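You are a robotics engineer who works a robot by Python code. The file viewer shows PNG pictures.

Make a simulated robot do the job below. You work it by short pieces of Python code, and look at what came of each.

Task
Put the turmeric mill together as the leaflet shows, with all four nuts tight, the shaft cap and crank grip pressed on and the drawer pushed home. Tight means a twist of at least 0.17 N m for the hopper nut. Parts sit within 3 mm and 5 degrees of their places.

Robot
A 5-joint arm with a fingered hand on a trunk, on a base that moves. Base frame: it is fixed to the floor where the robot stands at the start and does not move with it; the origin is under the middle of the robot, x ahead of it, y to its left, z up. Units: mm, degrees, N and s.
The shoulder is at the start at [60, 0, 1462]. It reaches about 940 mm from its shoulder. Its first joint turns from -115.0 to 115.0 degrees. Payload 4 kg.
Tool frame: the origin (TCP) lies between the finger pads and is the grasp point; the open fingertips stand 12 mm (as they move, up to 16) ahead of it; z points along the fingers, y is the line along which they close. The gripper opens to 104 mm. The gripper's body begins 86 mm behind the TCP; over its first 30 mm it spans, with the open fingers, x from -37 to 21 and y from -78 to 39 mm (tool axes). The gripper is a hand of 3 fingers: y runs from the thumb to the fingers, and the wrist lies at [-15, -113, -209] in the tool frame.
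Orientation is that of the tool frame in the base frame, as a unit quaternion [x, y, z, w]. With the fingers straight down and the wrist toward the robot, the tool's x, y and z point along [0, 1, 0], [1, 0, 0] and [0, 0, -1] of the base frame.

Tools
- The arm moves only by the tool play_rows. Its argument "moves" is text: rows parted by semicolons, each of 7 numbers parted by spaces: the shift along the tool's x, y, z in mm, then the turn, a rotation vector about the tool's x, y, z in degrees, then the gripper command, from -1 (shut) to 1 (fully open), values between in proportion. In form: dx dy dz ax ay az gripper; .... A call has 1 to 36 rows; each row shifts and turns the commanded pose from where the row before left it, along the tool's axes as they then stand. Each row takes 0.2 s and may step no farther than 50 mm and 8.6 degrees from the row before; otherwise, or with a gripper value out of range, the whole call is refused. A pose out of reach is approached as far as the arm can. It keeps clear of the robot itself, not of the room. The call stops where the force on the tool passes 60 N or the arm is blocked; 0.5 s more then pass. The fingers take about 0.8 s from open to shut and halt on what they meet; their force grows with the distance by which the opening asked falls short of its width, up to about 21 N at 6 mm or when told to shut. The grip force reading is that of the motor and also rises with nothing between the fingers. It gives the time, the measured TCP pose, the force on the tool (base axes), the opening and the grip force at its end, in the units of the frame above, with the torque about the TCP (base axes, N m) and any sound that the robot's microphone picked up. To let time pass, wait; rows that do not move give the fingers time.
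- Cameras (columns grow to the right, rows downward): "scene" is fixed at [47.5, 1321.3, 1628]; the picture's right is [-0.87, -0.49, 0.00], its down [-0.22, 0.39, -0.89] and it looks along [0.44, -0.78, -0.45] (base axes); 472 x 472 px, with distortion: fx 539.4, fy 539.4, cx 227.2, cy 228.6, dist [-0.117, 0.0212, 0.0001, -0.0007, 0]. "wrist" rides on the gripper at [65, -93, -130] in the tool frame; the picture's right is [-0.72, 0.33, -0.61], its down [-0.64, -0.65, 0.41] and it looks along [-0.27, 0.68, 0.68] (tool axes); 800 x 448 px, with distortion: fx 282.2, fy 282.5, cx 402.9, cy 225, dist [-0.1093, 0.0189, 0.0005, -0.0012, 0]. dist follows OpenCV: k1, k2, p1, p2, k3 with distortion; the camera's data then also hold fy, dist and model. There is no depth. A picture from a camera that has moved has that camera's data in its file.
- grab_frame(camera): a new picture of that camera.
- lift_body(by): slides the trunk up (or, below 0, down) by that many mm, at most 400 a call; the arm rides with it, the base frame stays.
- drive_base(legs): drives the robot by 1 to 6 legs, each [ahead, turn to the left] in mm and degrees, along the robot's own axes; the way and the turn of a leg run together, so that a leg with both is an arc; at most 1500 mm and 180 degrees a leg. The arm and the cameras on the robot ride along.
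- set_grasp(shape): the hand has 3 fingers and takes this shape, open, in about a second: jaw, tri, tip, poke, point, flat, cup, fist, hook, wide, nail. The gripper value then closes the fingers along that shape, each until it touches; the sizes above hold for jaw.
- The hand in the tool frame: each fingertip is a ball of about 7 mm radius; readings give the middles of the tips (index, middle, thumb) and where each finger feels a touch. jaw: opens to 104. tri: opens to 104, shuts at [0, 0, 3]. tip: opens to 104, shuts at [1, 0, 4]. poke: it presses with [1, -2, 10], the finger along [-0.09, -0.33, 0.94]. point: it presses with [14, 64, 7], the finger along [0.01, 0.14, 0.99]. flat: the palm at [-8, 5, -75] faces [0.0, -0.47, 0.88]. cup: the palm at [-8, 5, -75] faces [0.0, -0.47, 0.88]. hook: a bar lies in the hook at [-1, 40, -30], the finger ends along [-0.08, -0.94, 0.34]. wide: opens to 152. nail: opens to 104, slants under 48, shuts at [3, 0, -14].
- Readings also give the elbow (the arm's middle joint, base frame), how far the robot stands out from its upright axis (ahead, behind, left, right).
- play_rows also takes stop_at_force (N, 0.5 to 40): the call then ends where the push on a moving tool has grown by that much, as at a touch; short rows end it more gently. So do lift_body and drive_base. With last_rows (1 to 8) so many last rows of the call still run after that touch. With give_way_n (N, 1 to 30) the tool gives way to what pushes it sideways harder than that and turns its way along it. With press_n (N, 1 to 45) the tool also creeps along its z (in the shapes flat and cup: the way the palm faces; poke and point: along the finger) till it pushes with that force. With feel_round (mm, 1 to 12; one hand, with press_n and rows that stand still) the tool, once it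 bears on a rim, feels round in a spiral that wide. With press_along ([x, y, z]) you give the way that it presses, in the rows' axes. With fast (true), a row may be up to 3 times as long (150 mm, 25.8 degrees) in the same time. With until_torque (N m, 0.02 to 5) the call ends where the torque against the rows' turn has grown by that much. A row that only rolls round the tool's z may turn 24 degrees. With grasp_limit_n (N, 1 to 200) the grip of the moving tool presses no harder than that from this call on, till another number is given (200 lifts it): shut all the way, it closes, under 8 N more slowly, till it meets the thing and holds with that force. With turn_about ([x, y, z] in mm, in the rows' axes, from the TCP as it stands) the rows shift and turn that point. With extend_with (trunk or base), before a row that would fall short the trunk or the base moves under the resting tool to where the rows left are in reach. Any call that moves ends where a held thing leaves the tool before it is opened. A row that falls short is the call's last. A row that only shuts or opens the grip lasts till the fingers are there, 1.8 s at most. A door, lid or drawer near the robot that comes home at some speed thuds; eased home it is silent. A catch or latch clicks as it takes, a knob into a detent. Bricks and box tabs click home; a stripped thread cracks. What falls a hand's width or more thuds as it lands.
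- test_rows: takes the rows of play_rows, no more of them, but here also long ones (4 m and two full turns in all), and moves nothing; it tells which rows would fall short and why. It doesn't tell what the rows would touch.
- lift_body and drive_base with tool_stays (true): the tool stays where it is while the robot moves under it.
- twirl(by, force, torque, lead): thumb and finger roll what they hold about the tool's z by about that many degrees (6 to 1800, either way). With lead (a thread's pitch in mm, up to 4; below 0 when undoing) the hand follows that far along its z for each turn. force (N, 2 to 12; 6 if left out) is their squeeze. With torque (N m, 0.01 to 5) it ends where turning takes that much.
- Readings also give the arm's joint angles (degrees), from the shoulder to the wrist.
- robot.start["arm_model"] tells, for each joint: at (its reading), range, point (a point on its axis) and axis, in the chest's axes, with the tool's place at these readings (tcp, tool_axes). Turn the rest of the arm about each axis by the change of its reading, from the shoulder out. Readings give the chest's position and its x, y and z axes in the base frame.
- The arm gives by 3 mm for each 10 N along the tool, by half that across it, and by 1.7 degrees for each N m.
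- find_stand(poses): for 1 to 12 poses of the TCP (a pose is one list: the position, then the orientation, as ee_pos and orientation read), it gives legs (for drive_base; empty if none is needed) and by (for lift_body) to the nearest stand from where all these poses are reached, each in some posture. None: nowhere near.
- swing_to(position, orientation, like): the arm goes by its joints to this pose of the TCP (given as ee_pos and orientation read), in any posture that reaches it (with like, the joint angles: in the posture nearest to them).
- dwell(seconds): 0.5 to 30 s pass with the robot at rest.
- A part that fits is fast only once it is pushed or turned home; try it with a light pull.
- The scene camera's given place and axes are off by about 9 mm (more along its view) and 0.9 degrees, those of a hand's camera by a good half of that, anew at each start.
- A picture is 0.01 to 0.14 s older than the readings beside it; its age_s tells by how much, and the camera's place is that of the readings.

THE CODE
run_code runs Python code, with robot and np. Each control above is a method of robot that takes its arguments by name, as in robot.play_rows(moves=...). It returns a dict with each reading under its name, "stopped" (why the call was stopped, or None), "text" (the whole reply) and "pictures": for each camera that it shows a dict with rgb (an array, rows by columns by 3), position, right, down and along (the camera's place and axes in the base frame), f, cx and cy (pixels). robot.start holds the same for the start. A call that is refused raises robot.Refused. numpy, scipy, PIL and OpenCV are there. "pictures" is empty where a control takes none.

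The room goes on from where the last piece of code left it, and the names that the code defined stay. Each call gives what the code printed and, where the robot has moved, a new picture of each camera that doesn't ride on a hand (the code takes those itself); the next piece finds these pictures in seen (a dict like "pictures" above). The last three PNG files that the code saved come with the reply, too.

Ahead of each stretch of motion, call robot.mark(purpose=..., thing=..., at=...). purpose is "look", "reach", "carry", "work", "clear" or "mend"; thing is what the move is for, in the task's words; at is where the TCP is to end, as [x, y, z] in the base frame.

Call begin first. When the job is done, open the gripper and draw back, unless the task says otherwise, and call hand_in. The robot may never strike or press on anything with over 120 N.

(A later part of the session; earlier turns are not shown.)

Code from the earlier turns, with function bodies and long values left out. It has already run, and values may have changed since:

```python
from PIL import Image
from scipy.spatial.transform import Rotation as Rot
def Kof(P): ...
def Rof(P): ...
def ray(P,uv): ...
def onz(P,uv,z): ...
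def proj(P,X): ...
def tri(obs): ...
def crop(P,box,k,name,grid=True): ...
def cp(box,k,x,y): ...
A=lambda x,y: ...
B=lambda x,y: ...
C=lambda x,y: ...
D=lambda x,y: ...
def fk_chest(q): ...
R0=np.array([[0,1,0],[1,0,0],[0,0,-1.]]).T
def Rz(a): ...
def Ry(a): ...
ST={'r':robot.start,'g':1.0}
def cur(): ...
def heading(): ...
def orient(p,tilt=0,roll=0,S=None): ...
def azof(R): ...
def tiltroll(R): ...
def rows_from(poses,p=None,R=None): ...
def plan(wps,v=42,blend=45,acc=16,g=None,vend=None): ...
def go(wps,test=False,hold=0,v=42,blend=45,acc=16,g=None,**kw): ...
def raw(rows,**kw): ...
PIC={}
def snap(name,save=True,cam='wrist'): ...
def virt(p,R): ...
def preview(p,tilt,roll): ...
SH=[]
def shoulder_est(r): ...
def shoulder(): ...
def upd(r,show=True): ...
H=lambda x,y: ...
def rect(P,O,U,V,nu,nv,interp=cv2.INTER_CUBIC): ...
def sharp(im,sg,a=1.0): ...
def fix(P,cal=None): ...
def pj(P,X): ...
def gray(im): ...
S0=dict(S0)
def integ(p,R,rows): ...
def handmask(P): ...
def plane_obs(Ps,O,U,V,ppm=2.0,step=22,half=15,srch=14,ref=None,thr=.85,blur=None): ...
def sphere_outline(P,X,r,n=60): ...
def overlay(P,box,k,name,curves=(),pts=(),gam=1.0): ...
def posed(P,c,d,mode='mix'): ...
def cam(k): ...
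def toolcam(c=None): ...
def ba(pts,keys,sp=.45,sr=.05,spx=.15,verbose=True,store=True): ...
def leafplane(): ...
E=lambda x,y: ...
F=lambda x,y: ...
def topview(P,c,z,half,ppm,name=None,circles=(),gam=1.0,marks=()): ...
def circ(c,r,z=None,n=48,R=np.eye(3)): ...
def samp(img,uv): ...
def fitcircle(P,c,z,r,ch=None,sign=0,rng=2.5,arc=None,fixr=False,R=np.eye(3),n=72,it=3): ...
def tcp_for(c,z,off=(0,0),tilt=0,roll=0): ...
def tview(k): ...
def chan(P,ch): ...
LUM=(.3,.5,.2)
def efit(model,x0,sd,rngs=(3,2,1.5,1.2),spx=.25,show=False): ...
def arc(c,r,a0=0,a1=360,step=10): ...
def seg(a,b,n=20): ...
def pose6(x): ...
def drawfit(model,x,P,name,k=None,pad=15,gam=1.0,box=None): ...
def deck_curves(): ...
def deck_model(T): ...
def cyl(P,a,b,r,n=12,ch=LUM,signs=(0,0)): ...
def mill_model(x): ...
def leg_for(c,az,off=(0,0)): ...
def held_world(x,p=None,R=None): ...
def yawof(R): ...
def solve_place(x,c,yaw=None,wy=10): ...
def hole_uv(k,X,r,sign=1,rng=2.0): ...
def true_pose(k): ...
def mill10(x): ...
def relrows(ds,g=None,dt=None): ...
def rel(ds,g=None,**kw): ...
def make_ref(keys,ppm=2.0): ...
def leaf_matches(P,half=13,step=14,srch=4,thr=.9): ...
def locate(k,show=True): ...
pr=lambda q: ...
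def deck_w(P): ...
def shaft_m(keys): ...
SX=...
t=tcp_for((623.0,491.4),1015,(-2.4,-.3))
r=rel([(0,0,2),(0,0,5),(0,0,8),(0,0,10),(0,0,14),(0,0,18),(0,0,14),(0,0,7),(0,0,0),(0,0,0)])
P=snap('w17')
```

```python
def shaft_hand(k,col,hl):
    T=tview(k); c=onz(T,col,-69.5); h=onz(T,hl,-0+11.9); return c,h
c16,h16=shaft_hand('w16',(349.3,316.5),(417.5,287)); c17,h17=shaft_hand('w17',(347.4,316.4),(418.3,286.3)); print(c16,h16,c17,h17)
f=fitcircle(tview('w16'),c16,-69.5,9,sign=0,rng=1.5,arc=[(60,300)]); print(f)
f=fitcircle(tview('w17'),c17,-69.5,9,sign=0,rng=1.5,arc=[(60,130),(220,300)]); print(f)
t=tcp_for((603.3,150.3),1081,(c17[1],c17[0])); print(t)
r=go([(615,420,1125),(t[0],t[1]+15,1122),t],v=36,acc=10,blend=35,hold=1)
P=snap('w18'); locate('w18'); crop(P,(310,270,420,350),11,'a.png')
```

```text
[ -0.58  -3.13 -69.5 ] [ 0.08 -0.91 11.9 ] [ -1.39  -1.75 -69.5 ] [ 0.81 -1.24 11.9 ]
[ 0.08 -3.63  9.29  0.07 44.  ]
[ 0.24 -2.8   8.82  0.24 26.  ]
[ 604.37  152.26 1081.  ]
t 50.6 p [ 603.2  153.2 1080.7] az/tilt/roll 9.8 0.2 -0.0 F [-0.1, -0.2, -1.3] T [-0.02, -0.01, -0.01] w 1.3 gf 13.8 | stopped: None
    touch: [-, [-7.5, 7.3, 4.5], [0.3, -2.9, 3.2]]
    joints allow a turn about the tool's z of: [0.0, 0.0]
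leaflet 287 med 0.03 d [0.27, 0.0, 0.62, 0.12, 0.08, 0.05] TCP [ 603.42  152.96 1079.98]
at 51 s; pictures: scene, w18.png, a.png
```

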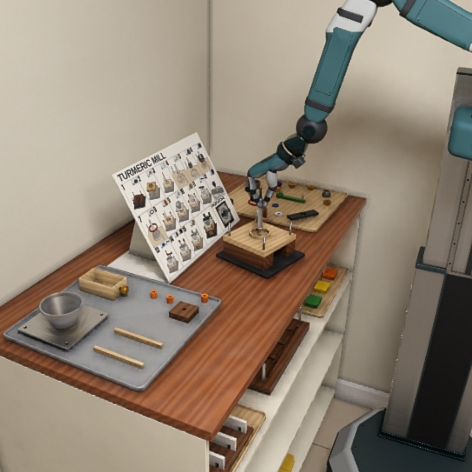

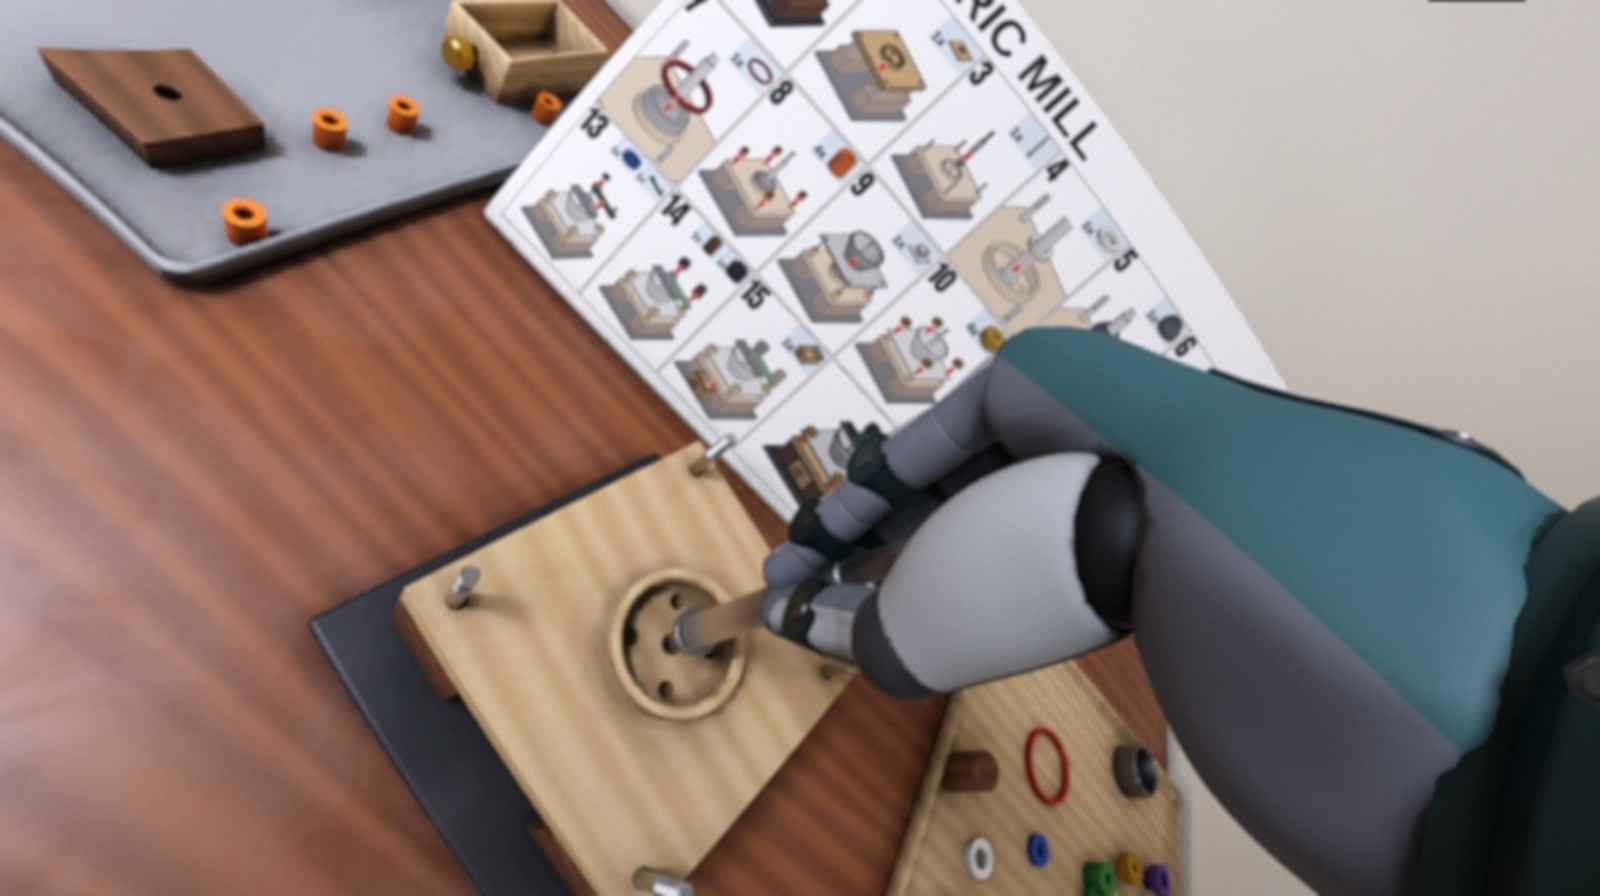

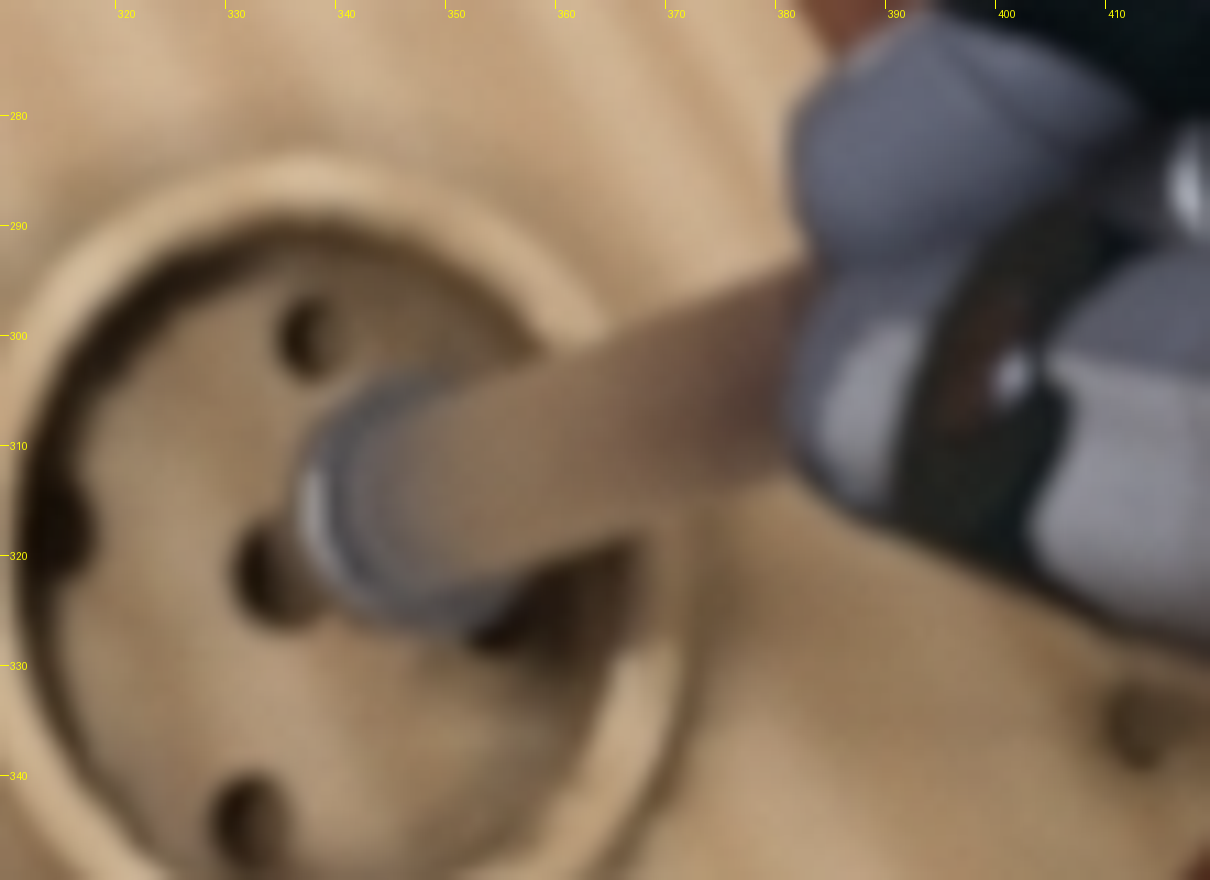

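```python
def shaft_hand_m(T,zc):
    def m(x):
        b=np.array([x[0],x[1],zc]); ax=np.array([x[2],x[3],57.3]); ax/=np.linalg.norm(ax)
        return [(T,arc(b,9,30,75),0,(1,0,-.8)),(T,arc(b-[0,0,1.5],9,95,235),0,(1,0,-.8)),(T,arc(b,9,235,275),0,(1,0,-.8))]+cyl(T,b+ax*22,b+ax*48,6,20)
    return m
for k in ('w16','w17','w18'):
    T=tview(k); x=efit(shaft_hand_m(T,-69.6),[0,-2.5,0,0],[2,2,1.5,1.5],rngs=(2.5,2,1.5),show=True)
    if k=='w16': drawfit(shaft_hand_m(T,-69.6),x,T,'b.png')
drawfit(shaft_hand_m(T,-69.6),x,T,'a.png')
p,R=true_pose('w18'); print('collar',p+R@R0.T@np.array([x[0],x[1],-69.6]))
p,R=true_pose('w16'); print('collar rest in w16 tool frame',R0@R.T@(np.array([623.0,491.4,943.4])-p))
P=cam('w18')
def holes_m(P):
    def m(x):
        t=np.array(x[:3]);R=Rz(-11.95); return [(P,arc(t+R@[12.6*a,12.6*b,0],3.2,step=20),1,LUM) for a,b in [(1,1),(-1,-1)]]+[(P,arc(t+[0,0,8.7],24.8,20,260),1,LUM),(P,arc(t,4.1,90,230),1,LUM)]
    return m
x2=efit(holes_m(P),[603.3,150.3,986.5],[2,2,.1],show=True)
```

```text
fit [-0.57, -3.09, -0.46, -0.24] sd [0.08, 0.09, 0.82, 0.63] med 0.22 n 56/65
fit [0.75, -3.45, 3.19, -2.79] sd [0.13, 0.14, 0.78, 0.64] med 0.13 n 47/65
fit [1.1, -3.03, 1.31, -1.53] sd [0.09, 0.09, 0.78, 0.63] med 0.18 n 50/65
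collar [ 605.17  150.42 1010.38]
collar rest in w16 tool frame [ -0.02  -3.41 -69.49]
fit [603.57, 150.0, 986.49] sd [0.06, 0.05, 0.1] med 0.16 n 77/78
at 51 s; pictures: b.png, a.png
```

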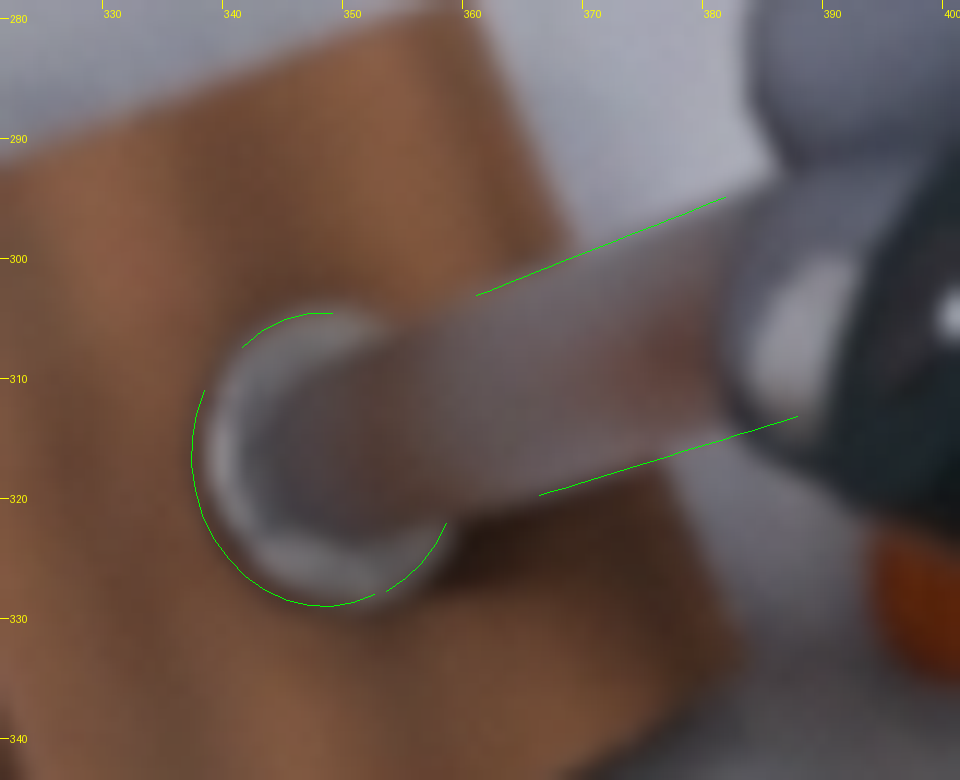

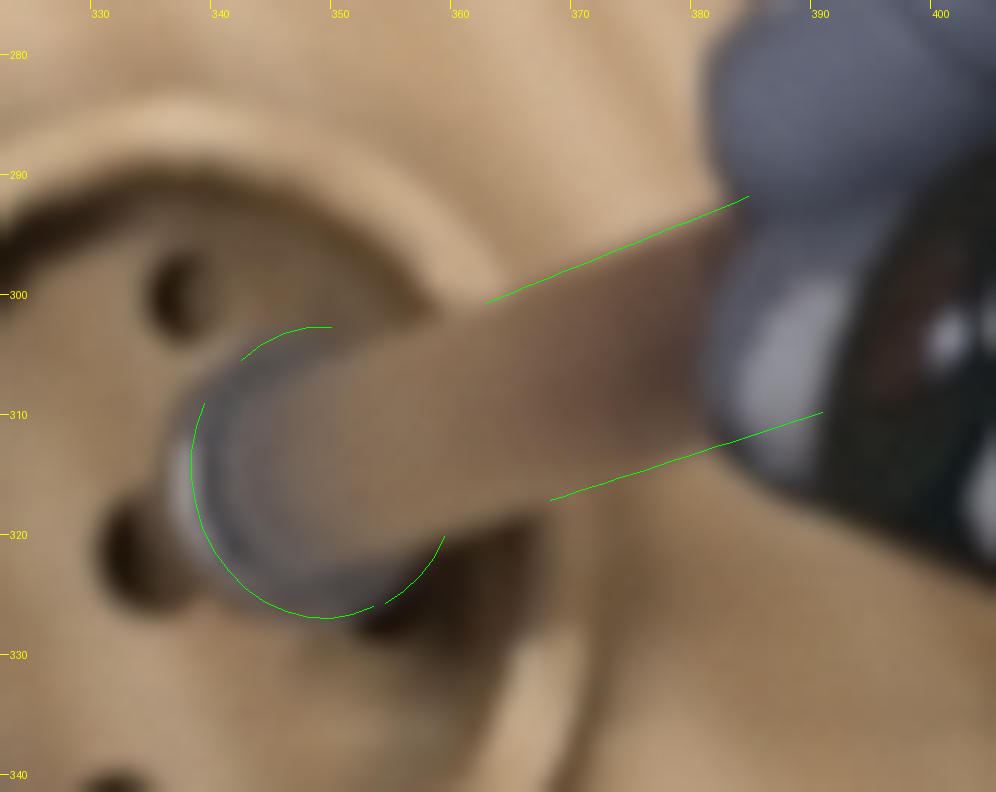

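```python
T=tview('w18'); uv=pj(T,np.array([0.1,-3.4,-69.5]))+[-1.7,-1.3]; c=onz(T,uv,-69.5); print(c)
p,R=true_pose('w18'); grip=np.array([1.6,-3.6,-3]); tip=c+(c-grip)*14/66; tipw=p+R@R0.T@tip; print(tip,tipw)
d=np.array([603.45,150.15])-tipw[:2]; print(d)
r=rel([(d[0]*.6,d[1]*.6,-2),(d[0]*.4,d[1]*.4,-2.5),(0,0,-2)]+[(0,0,-1.5)]*6+[(0,0,-2.5)]*3+[(0,0,-1.2)]*4,stop_at_force=3)
P=snap('w19',False); locate('w19'); crop(P,(310,270,420,350),11,'a.png')
```

```text
[  0.15  -1.7  -69.5 ]
[ -0.16  -1.3  -83.61] [603.66 151.95 996.37]
[-0.21 -1.8 ]
t 53.9 p [ 603.6  151.8 1058.9] az/tilt/roll 9.8 0.2 -0.0 F [0.6, -0.2, 1.0] T [0.0, 0.0, 0.02] w 1.2 gf 14.0 | stopped: stopped in row 14: the force on the tool changed by as much as was asked; the commanded pose now lies on the row's line, as far along as the tool got
    touch: [-, [-7.7, 7.6, 3.3], [-0.1, -2.6, 2.9]]
    joints allow a turn about the tool's z of: [0.0, 0.0]
    stopped in row 14: the force on the tool changed by as much as was asked; the commanded pose now lies on the row's line, as far along as the tool got
leaflet 276 med 0.03 d [0.04, -1.05, -0.22, 0.05, 0.01, 0.01] TCP [ 603.26  150.7  1058.19]
at 54 s; pictures: scene, a.png
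```

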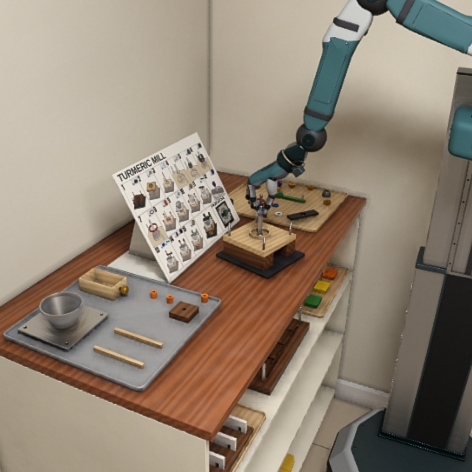

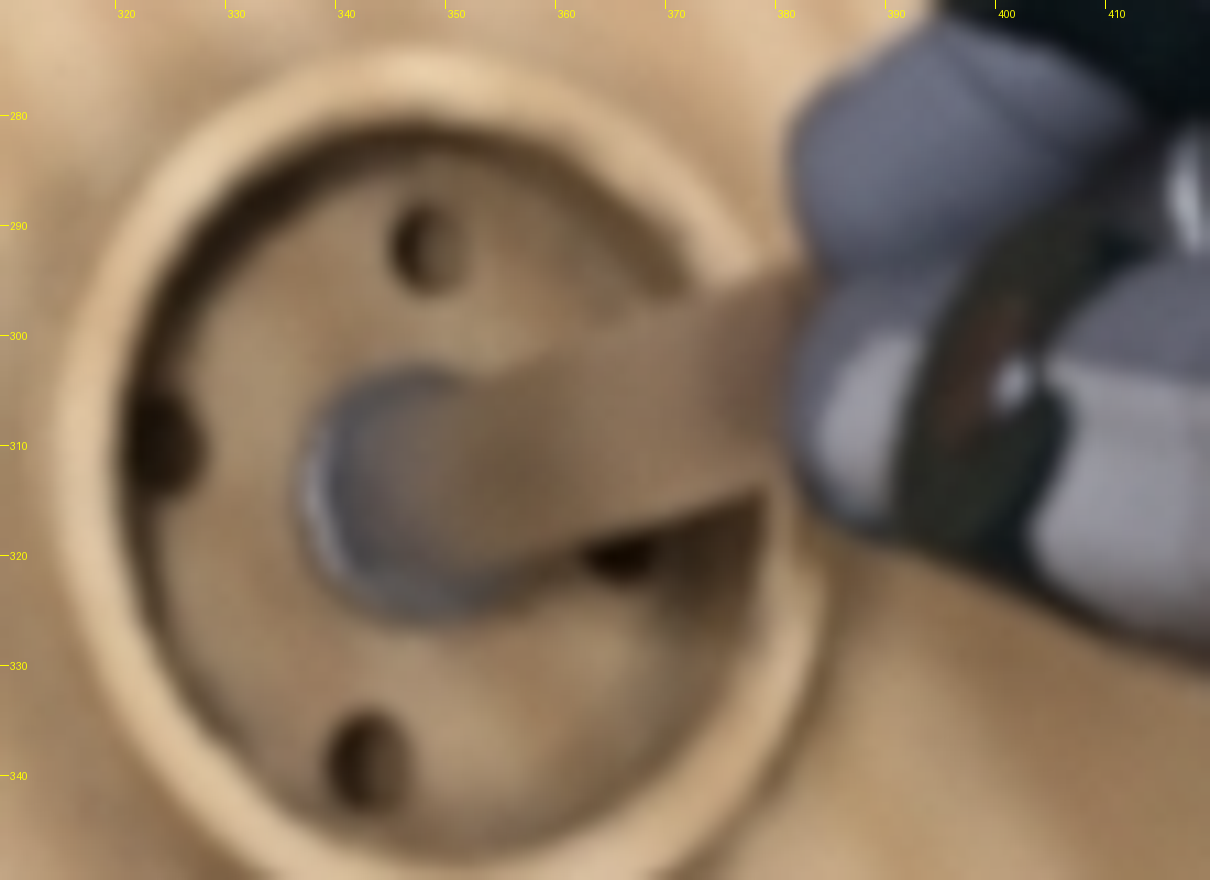

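```python
robot.mark(purpose='clear',thing='shaft',at=[603,151,1128])
r=rel([(0,0,0,0,0,-.6),(0,0,0,0,0,-.35),(0,0,4,0,0,-.3),(0,0,14),(0,0,24),(0,0,20),(0,0,8)])
P=snap('w20'); locate('w20')
im=[topview(cam(k),(700,-210),928,200,2.4) for k in ['w1','w2','w18','s0']]
Image.fromarray(np.vstack([np.hstack([np.array(i) for i in im[:2]]),np.hstack([np.array(i) for i in im[2:]])])).save('a.png')
```

```text
t 56.7 p [ 604.8  150.7 1130. ] az/tilt/roll 9.7 0.2 -0.2 F [0.5, -0.6, 0.0] T [-0.01, 0.0, -0.01] w 37.3 gf 0.2 | stopped: None
    joints allow a turn about the tool's z of: [0.0, 0.0]
leaflet 314 med 0.03 d [-0.28, 0.13, -0.2, 0.1, 0.03, 0.02] TCP [ 603.72  150.89 1129.02]
at 57 s; pictures: scene, w20.png, a.png
```

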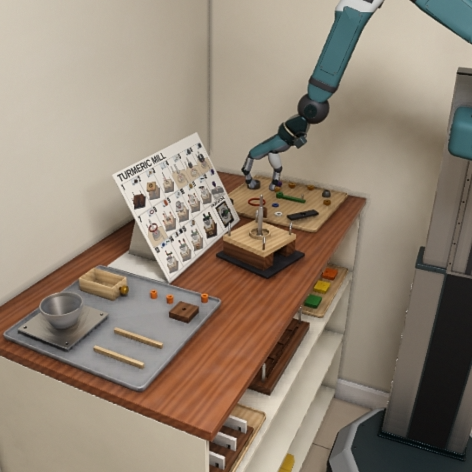

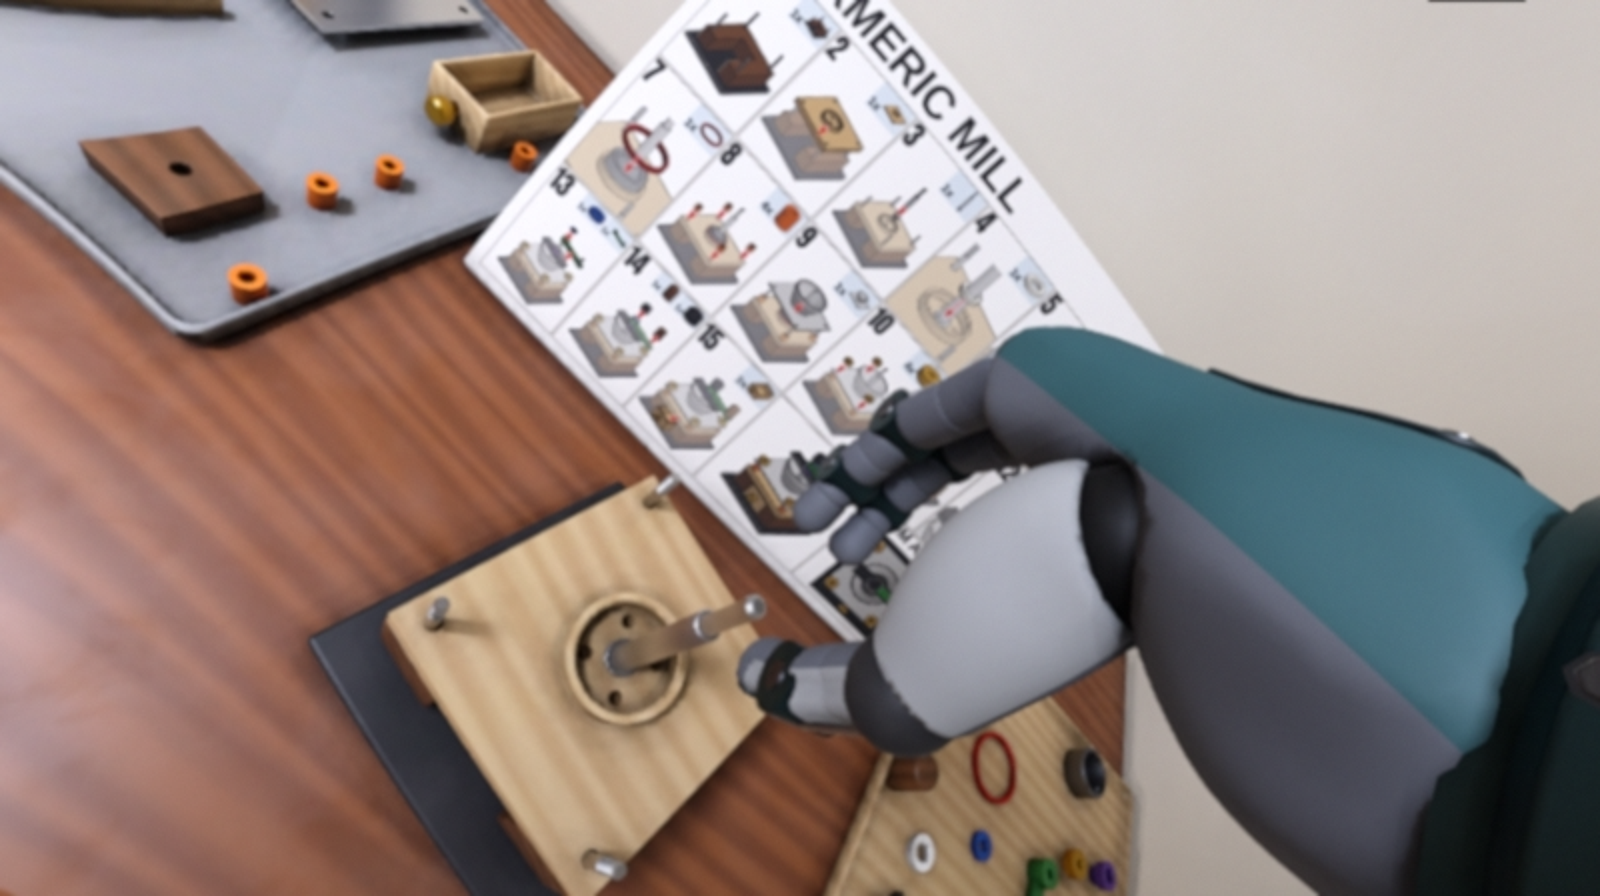

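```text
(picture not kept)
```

```python
Sx=snap('s20',False,'scene')
crop(Sx,(300,380,472,472),6,'a.png'); crop(S0,(300,380,472,472),6,'b.png')
for nm,o in {'top':{'w20':H(755,607)},}.items(): print(onz(cam('w20'),o['w20'],1101.4))
crop(PIC['w20'],(280,285,400,365),9,'c.png')
for pos in [(842,-289,945),(661,-382,940)]:
    q=Rot.from_matrix(orient(np.array(pos),0,0,np.array([131,15,0]))).as_quat()
    print(robot.find_stand(poses=[[*pos,*q]])['text'])
```

```text
[ 603.26  150.37 1101.4 ]
legs: None
by: None
legs: [[0.0, -60.0]]
by: -200.0
at 57 s; pictures: scene, a.png, b.png, c.png
```

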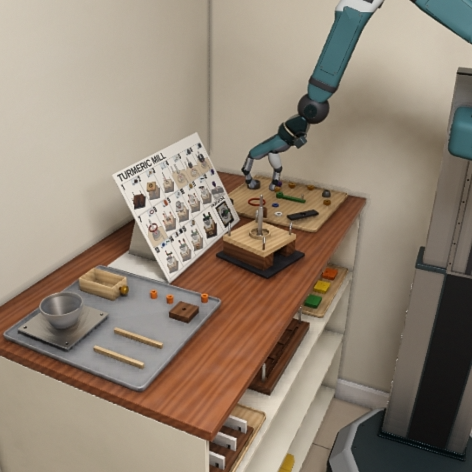

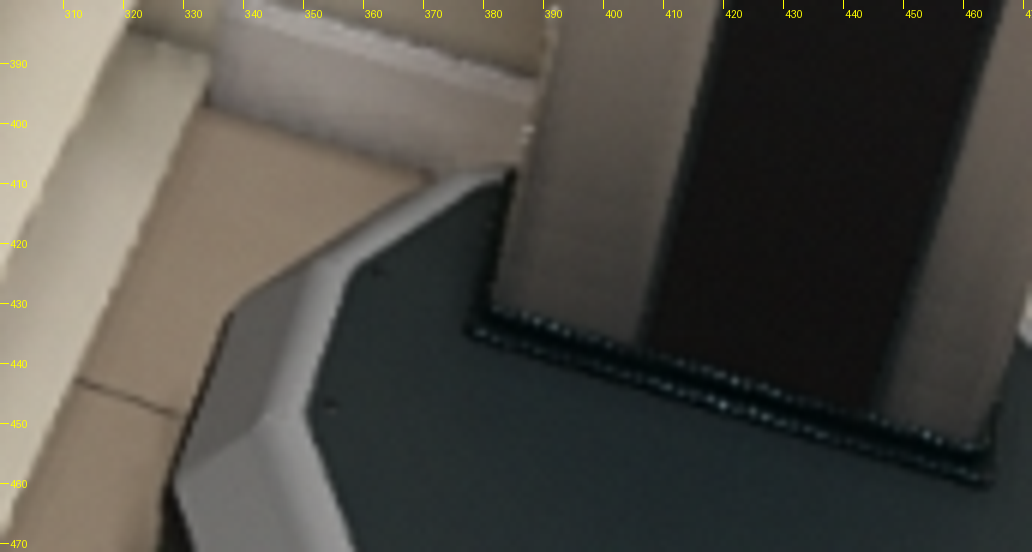

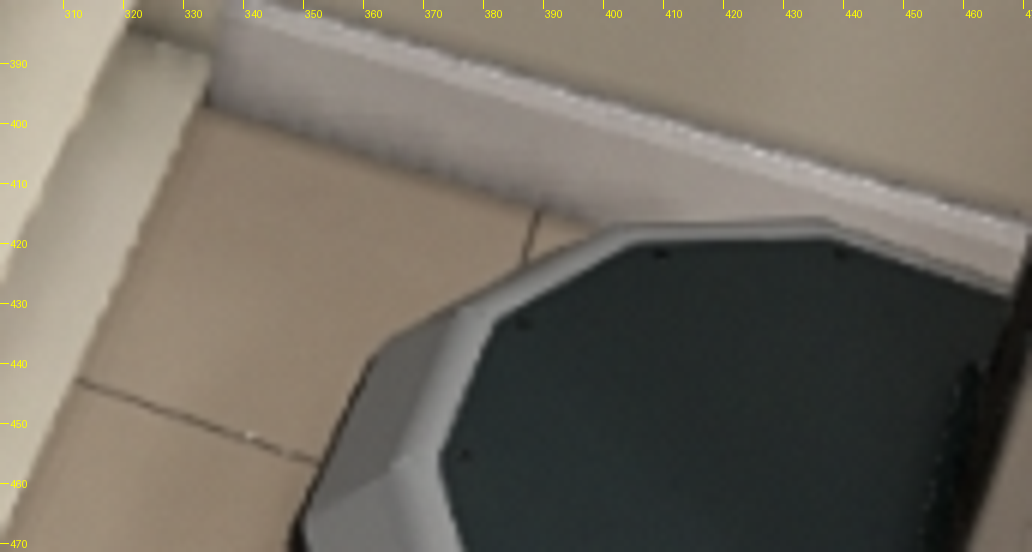

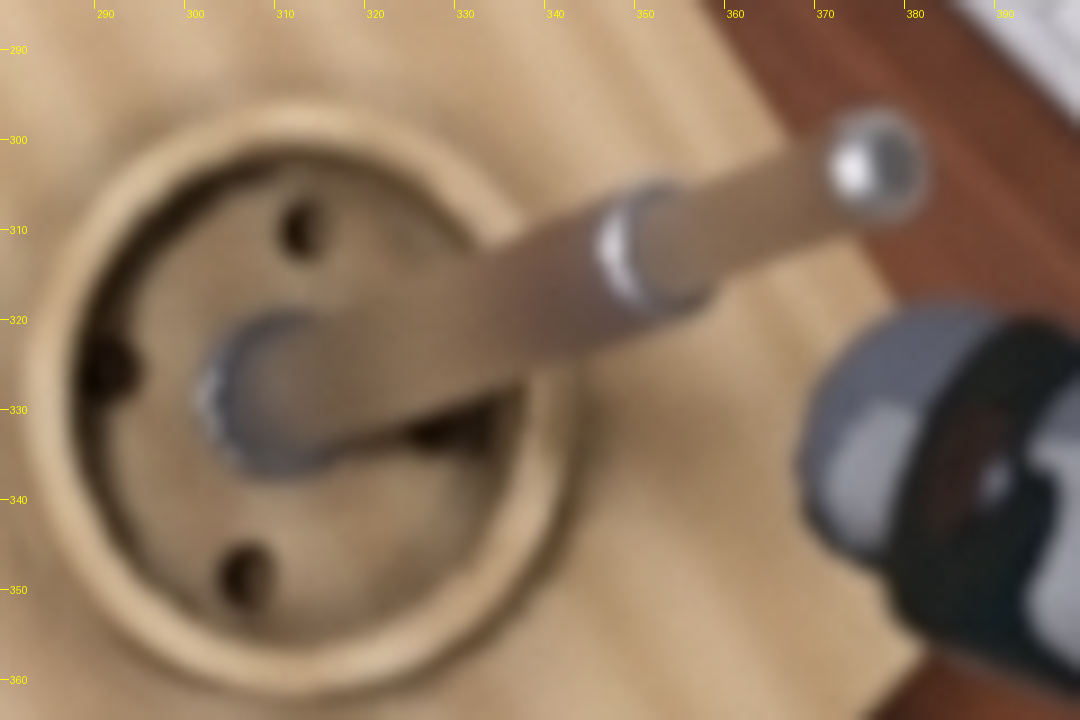

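```python
robot.mark(purpose='reach',thing='white washer',at=[667,-119,940])
r=upd(robot.drive_base(legs=[[-60,0],[0,-37]])); print(r['robot x, y, heading'],shoulder(),heading())
P=snap('w21'); locate('w21')
topview(cam('w21'),(700,-210),928,200,3,'a.png')
```

```text
t 59.7 p [ 603.1 -261.7 1129.1] az/tilt/roll -27.4 0.3 0.1 F [-0.1, -0.2, 0.7] T [0.01, -0.01, 0.01] w 37.3 gf 0.0 | stopped: None
[87.1, -80.1, 57.7] [ 117.1   -25.51 1462.31] 57.76260216154909
code8:14: RuntimeWarning: overflow encountered in cast
  return cv2.remap(P['rgb'],u.astype(np.float32),v.astype(np.float32),interp)
leaflet 5 med 0.05 d [-0.18, -0.26, -0.39, -0.02, 0.03, -0.01] TCP [ 602.76 -262.47 1128.43]
at 60 s; pictures: scene, w21.png, a.png
```

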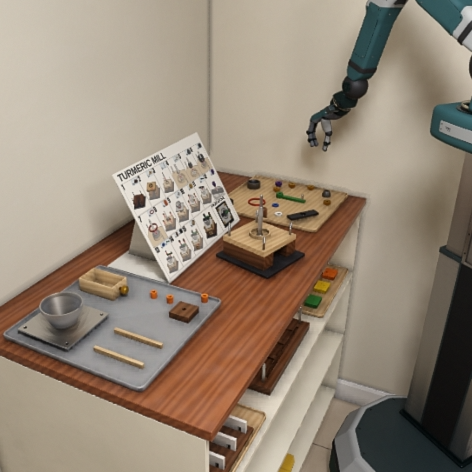

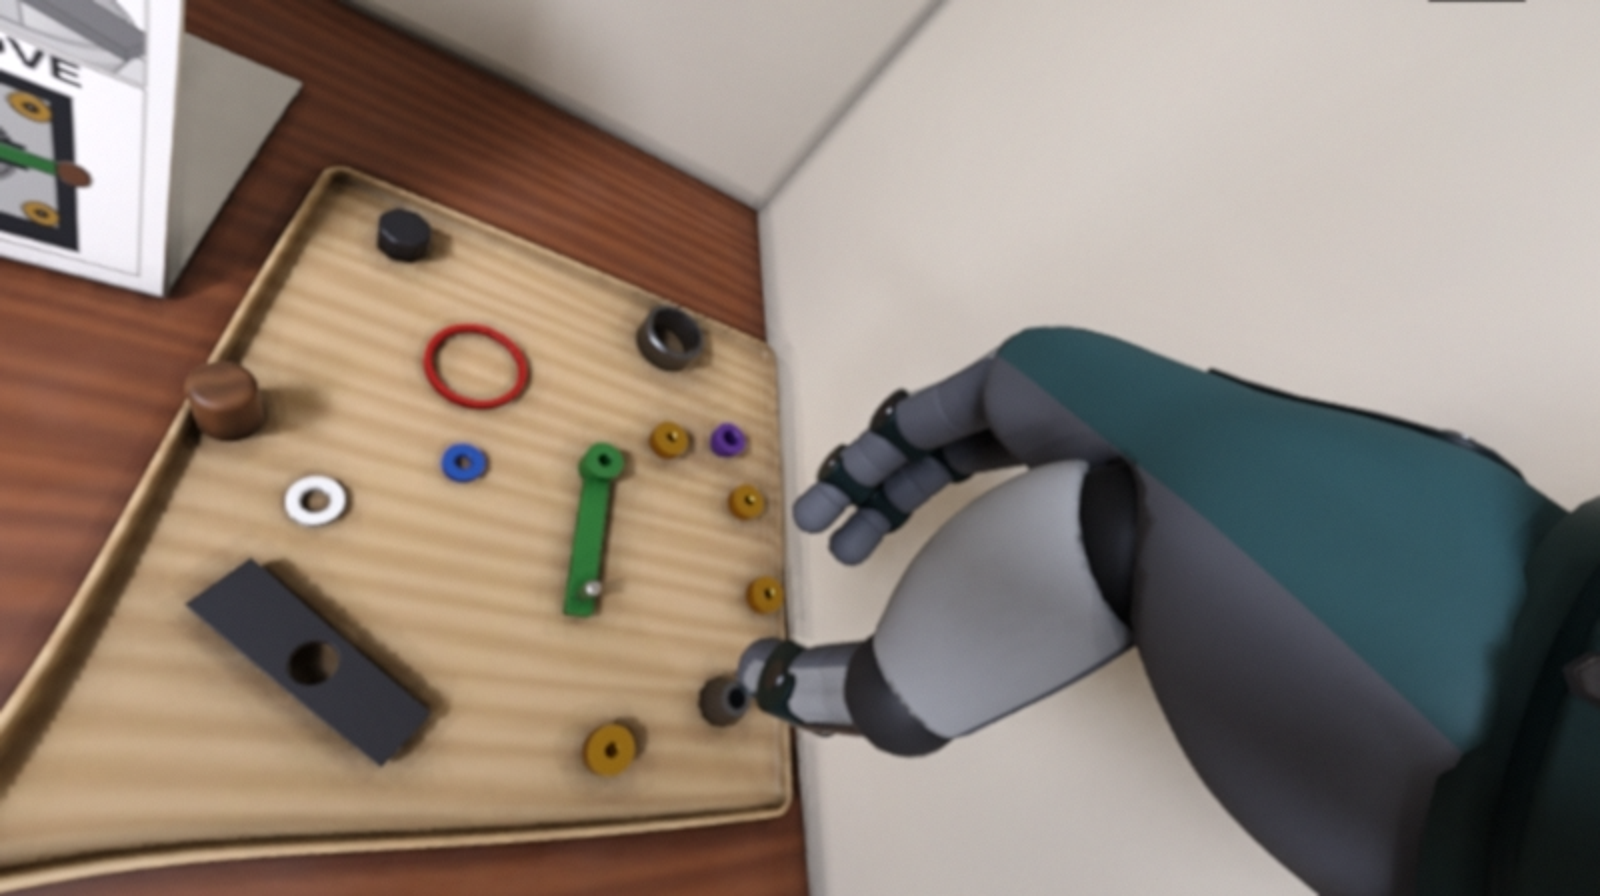

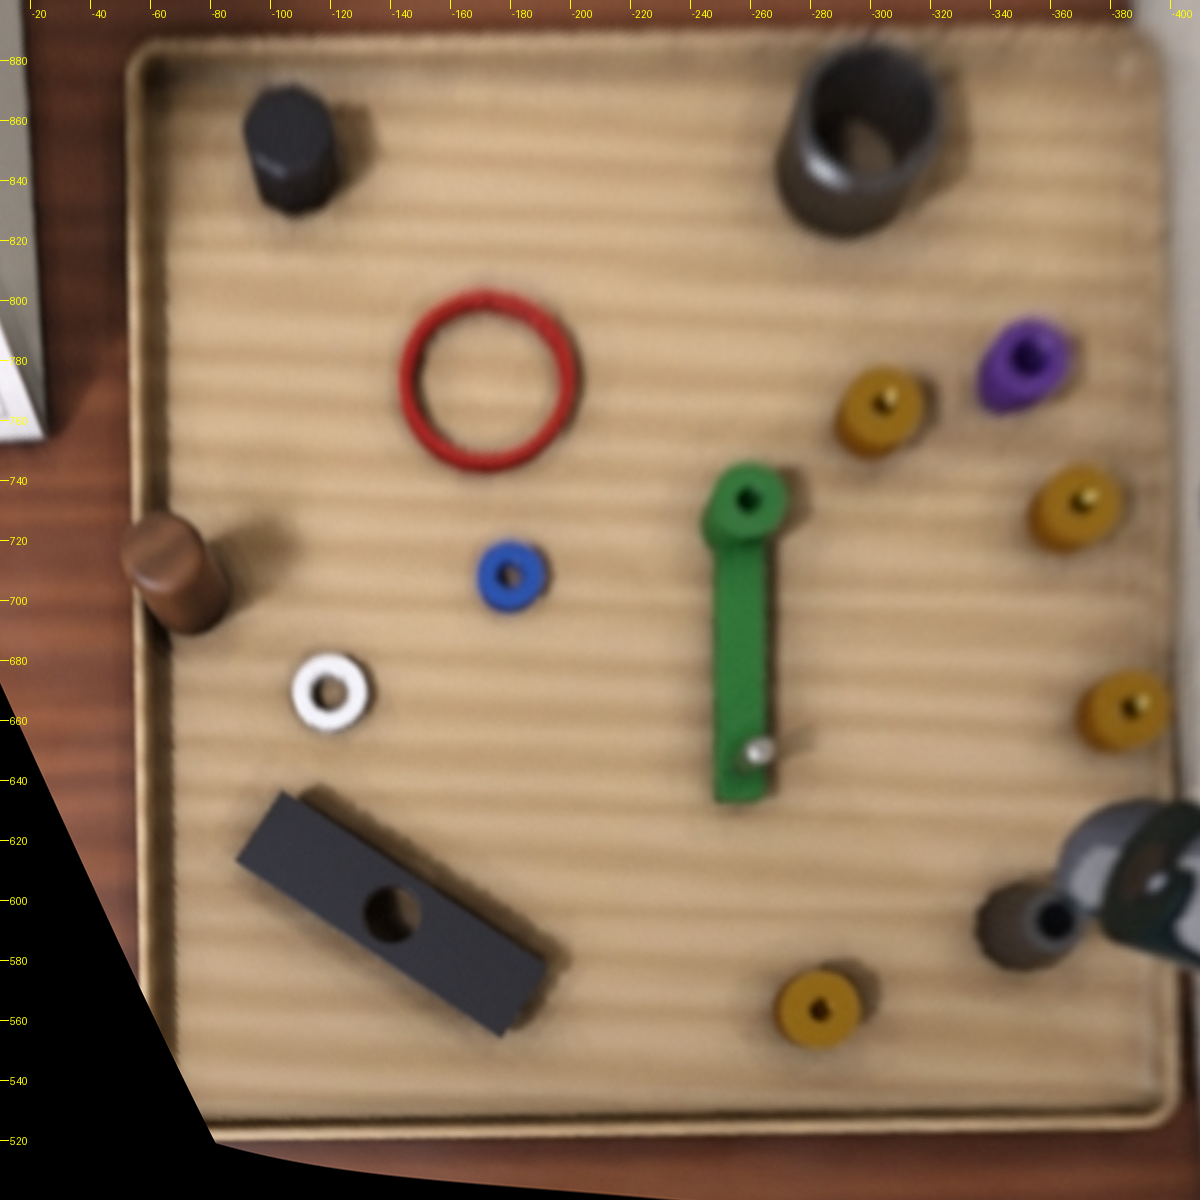

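```python
import warnings; warnings.filterwarnings('ignore')
TP={'white':{'w21':H(315,500),'w20':H(921,852),'w13':H(1092,871),'w18':H(981,857)},
'blue':{'w21':H(464,462),'w20':H(982,845),'w13':H(1145,860),'w18':H(1039,849)},
'gasket':{'w21':H(475,365),'w20':H(994,767),'w13':H(1144,765),'w18':H(1047,766)},
'ring':{'w21':H(671,331),'w20':H(1092,772),'w2':H(1065,725),'w18':H(1141,772)},
'purple':{'w21':H(730,437),'w20':H(1106,874),'w2':H(1129,842),'w18':H(1161,878)},
'n1':{'w21':H(671,438),'w20':H(1076,862),'w2':H(1093,848),'w18':H(1132,865)},
'n2':{'w21':H(748,500),'w1':H(1076,705)},'n3':{'w21':H(768,594),'w1':H(1096,783)},'n4':{'w21':H(611,749),'w1':H(1035,870)},
'cone':{'w21':H(737,698),'w1':H(1096,860)},'hub':{'w21':H(604,459),'w20':H(1047,872),'w2':H(1062,884)},'pin':{'w21':H(593,588),'w1':H(1021,741)},
'grip':{'w21':H(218,384),'w20':H(927,772),'w1':H(856,549),'w13':H(1102,769)},'cap':{'w21':H(404,227),'s0':A(243,322)}}
RP={}
for k,o in TP.items():
    RP[k],e=tri([(cam(c),uv) for c,uv in o.items()]); print(k,RP[k],e)
P=cam('w21')
for uv in [H(760,210),H(808,880),H(340,0)]: print('wall foot',onz(P,uv,923))
print(fitcircle(P,RP['white'],932,12.3,sign=-1,ch=(0,.3,.7)),fitcircle(P,RP['white'],932,6.5,sign=1,ch=(0,.3,.7)))
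crop(P,(80,150,290,290),6,'a.png'); crop(P,(270,140,410,400),5,'b.png'); crop(PIC['w13'],(510,350,660,448),8,'c.png')
```

```text
white [ 668.18 -119.85  929.86] [0.4, 0.8, 0.1, 0.5]
blue [ 707.43 -180.15  929.38] [0.2, 0.2, 0.2, 0.1]
gasket [ 770.73 -171.1   929.37] [0.8, 0.2, 0.1, 0.6]
ring [ 840.99 -288.04  946.94] [1.3, 0.7, 1.0, 2.5]
purple [ 771.07 -344.67  940.59] [1.4, 0.5, 1.2, 0.2]
n1 [ 758.68 -300.21  936.9 ] [0.2, 1.0, 1.2, 0.6]
n2 [ 726.55 -363.73  937.59] [0.7, 0.7]
n3 [ 661.1  -382.17  934.97] [0.4, 0.4]
n4 [ 563.31 -279.69  937.64] [0.4, 0.4]
cone [ 591.26 -354.85  940.45] [0.8, 0.8]
hub [ 727.6  -255.9   939.09] [0.4, 1.1, 0.9]
pin [ 643.22 -256.9   949.21] [0.6, 0.6]
grip [700.19 -72.47 957.66] [1.4, 1.0, 0.8, 1.0]
cap [ 838.65 -108.53  944.7 ] [1.8, 1.8]
wall foot [1082.29 -383.13  923.  ]
wall foot [ 485.46 -417.25  923.  ]
wall foot [1055.94    5.78  923.  ]
[ 668.01 -120.42   12.21    0.07   72.  ] [ 667.6  -120.35    6.07    0.07   72.  ]
at 60 s; pictures: a.png, b.png, c.png
```

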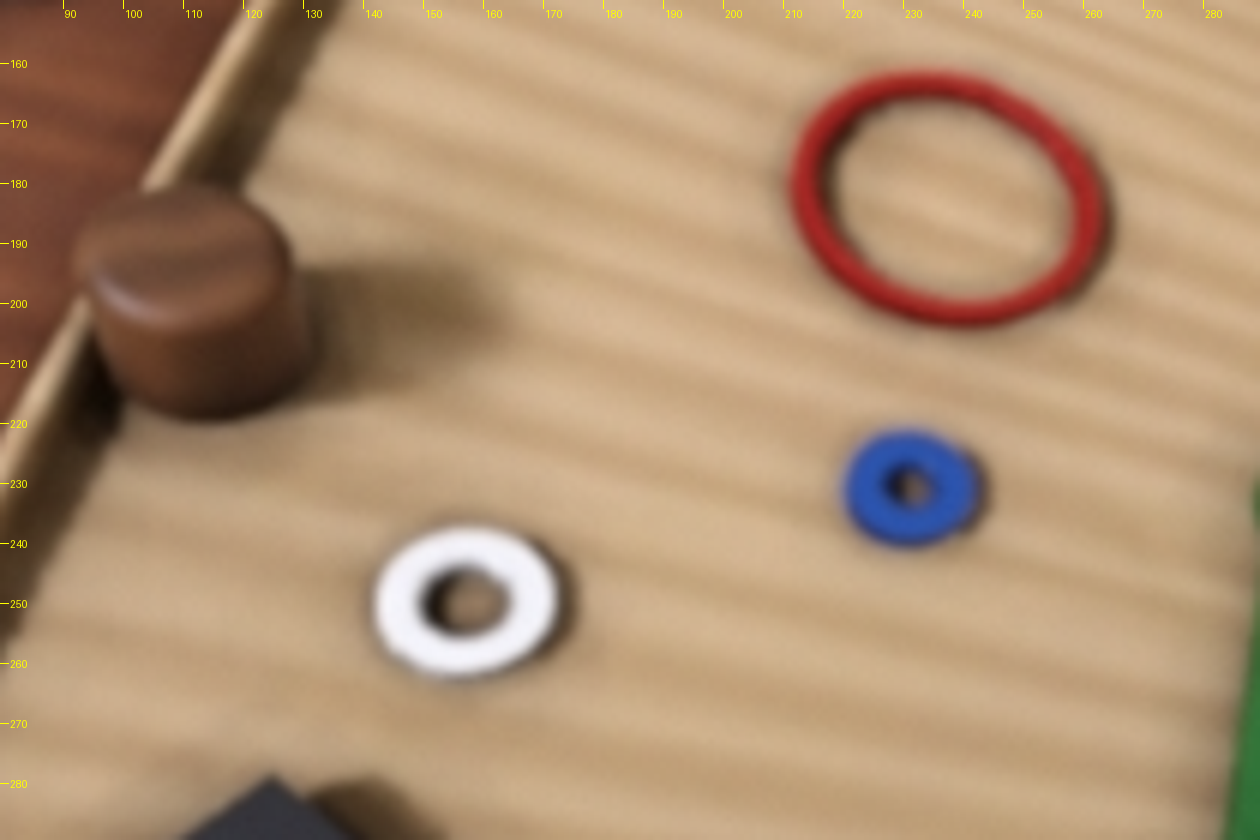

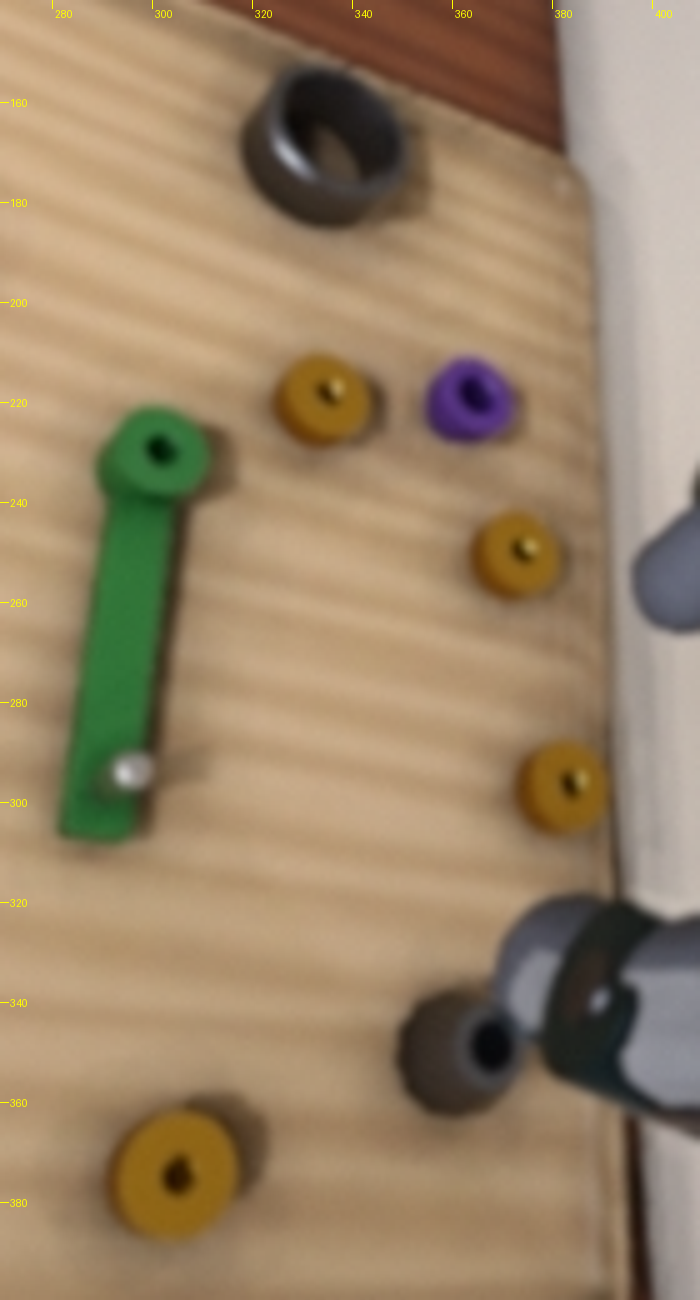

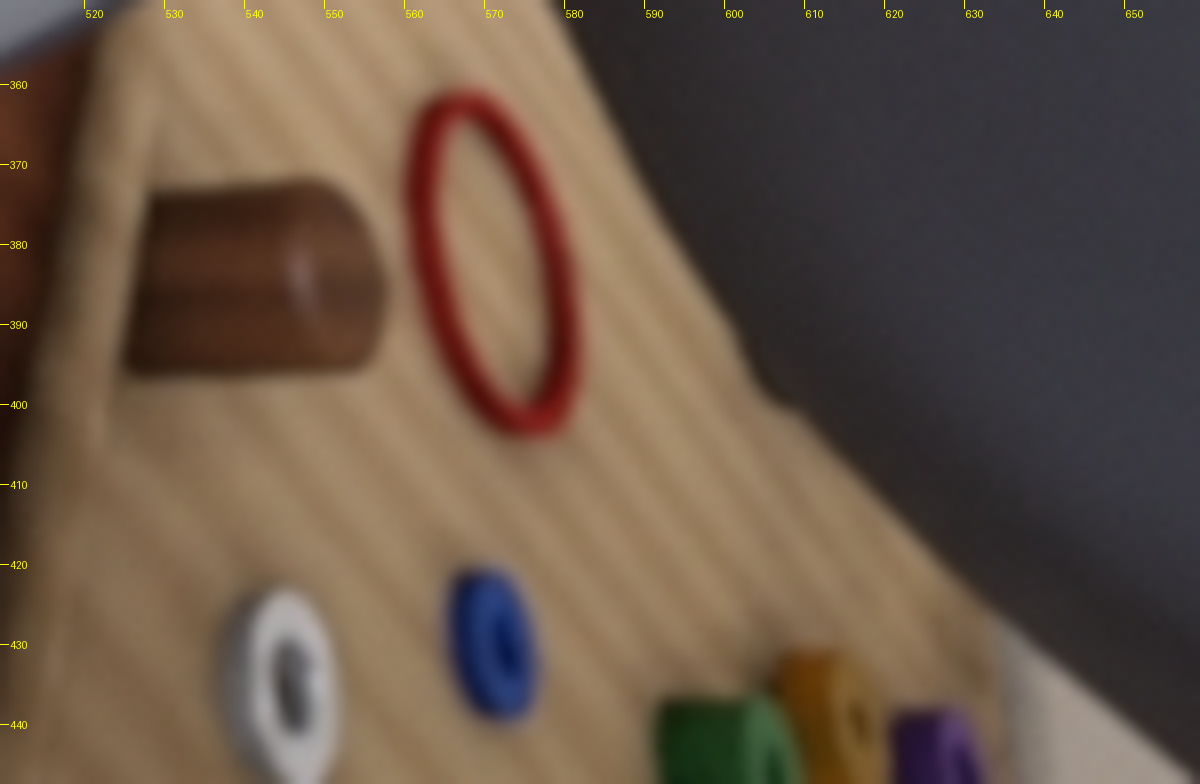

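```python
r=upd(robot.set_grasp(shape='nail')); ST['g']=1; print(r['fingertips'])
r=upd(robot.lift_body(by=-120)); SH.clear(); print(shoulder(),r['fingertips'])
t=tcp_for((668.2,-120.2),965,(3,0))
r=go([(t[0]-4,t[1]-12,995,0,0,-.3),(t[0],t[1],965,0,0,-.33)],v=36,blend=25); print(r['fingertips'])
P=snap('w22')
```

```text
t 60.6 p [ 603.2 -261.6 1129.1] az/tilt/roll -27.4 0.3 0.1 F [0.6, -0.6, -1.1] T [0.01, -0.02, 0.04] w 91.4 gf 0.1 | stopped: None
[[-0.2, 58.0, 2.4], [-8.8, -3.0, -42.7], [-0.2, -58.4, 2.2]]
t 62.8 p [ 602.9 -262.6 1008.7] az/tilt/roll -27.4 0.3 0.1 F [0.9, 0.1, 0.5] T [0.02, 0.01, 0.01] w 91.8 gf 0.0 | stopped: None
[ 116.84  -26.19 1342.46] [[-0.2, 58.0, 2.4], [-8.8, -4.1, -47.0], [-0.3, -59.0, 0.6]]
t 65.0 p [ 667.8 -123.   964.3] az/tilt/roll -11.6 -0.4 0.1 F [0.1, 0.1, 0.4] T [0.0, 0.0, 0.02] w 36.1 gf 0.0 | stopped: None
    joints allow a turn about the tool's z of: [0.0, 0.0]
[[2.6, 22.5, -15.0], [-8.9, -4.0, -49.3], [2.4, -24.7, -14.8]]
at 65 s; pictures: scene, w22.png
```

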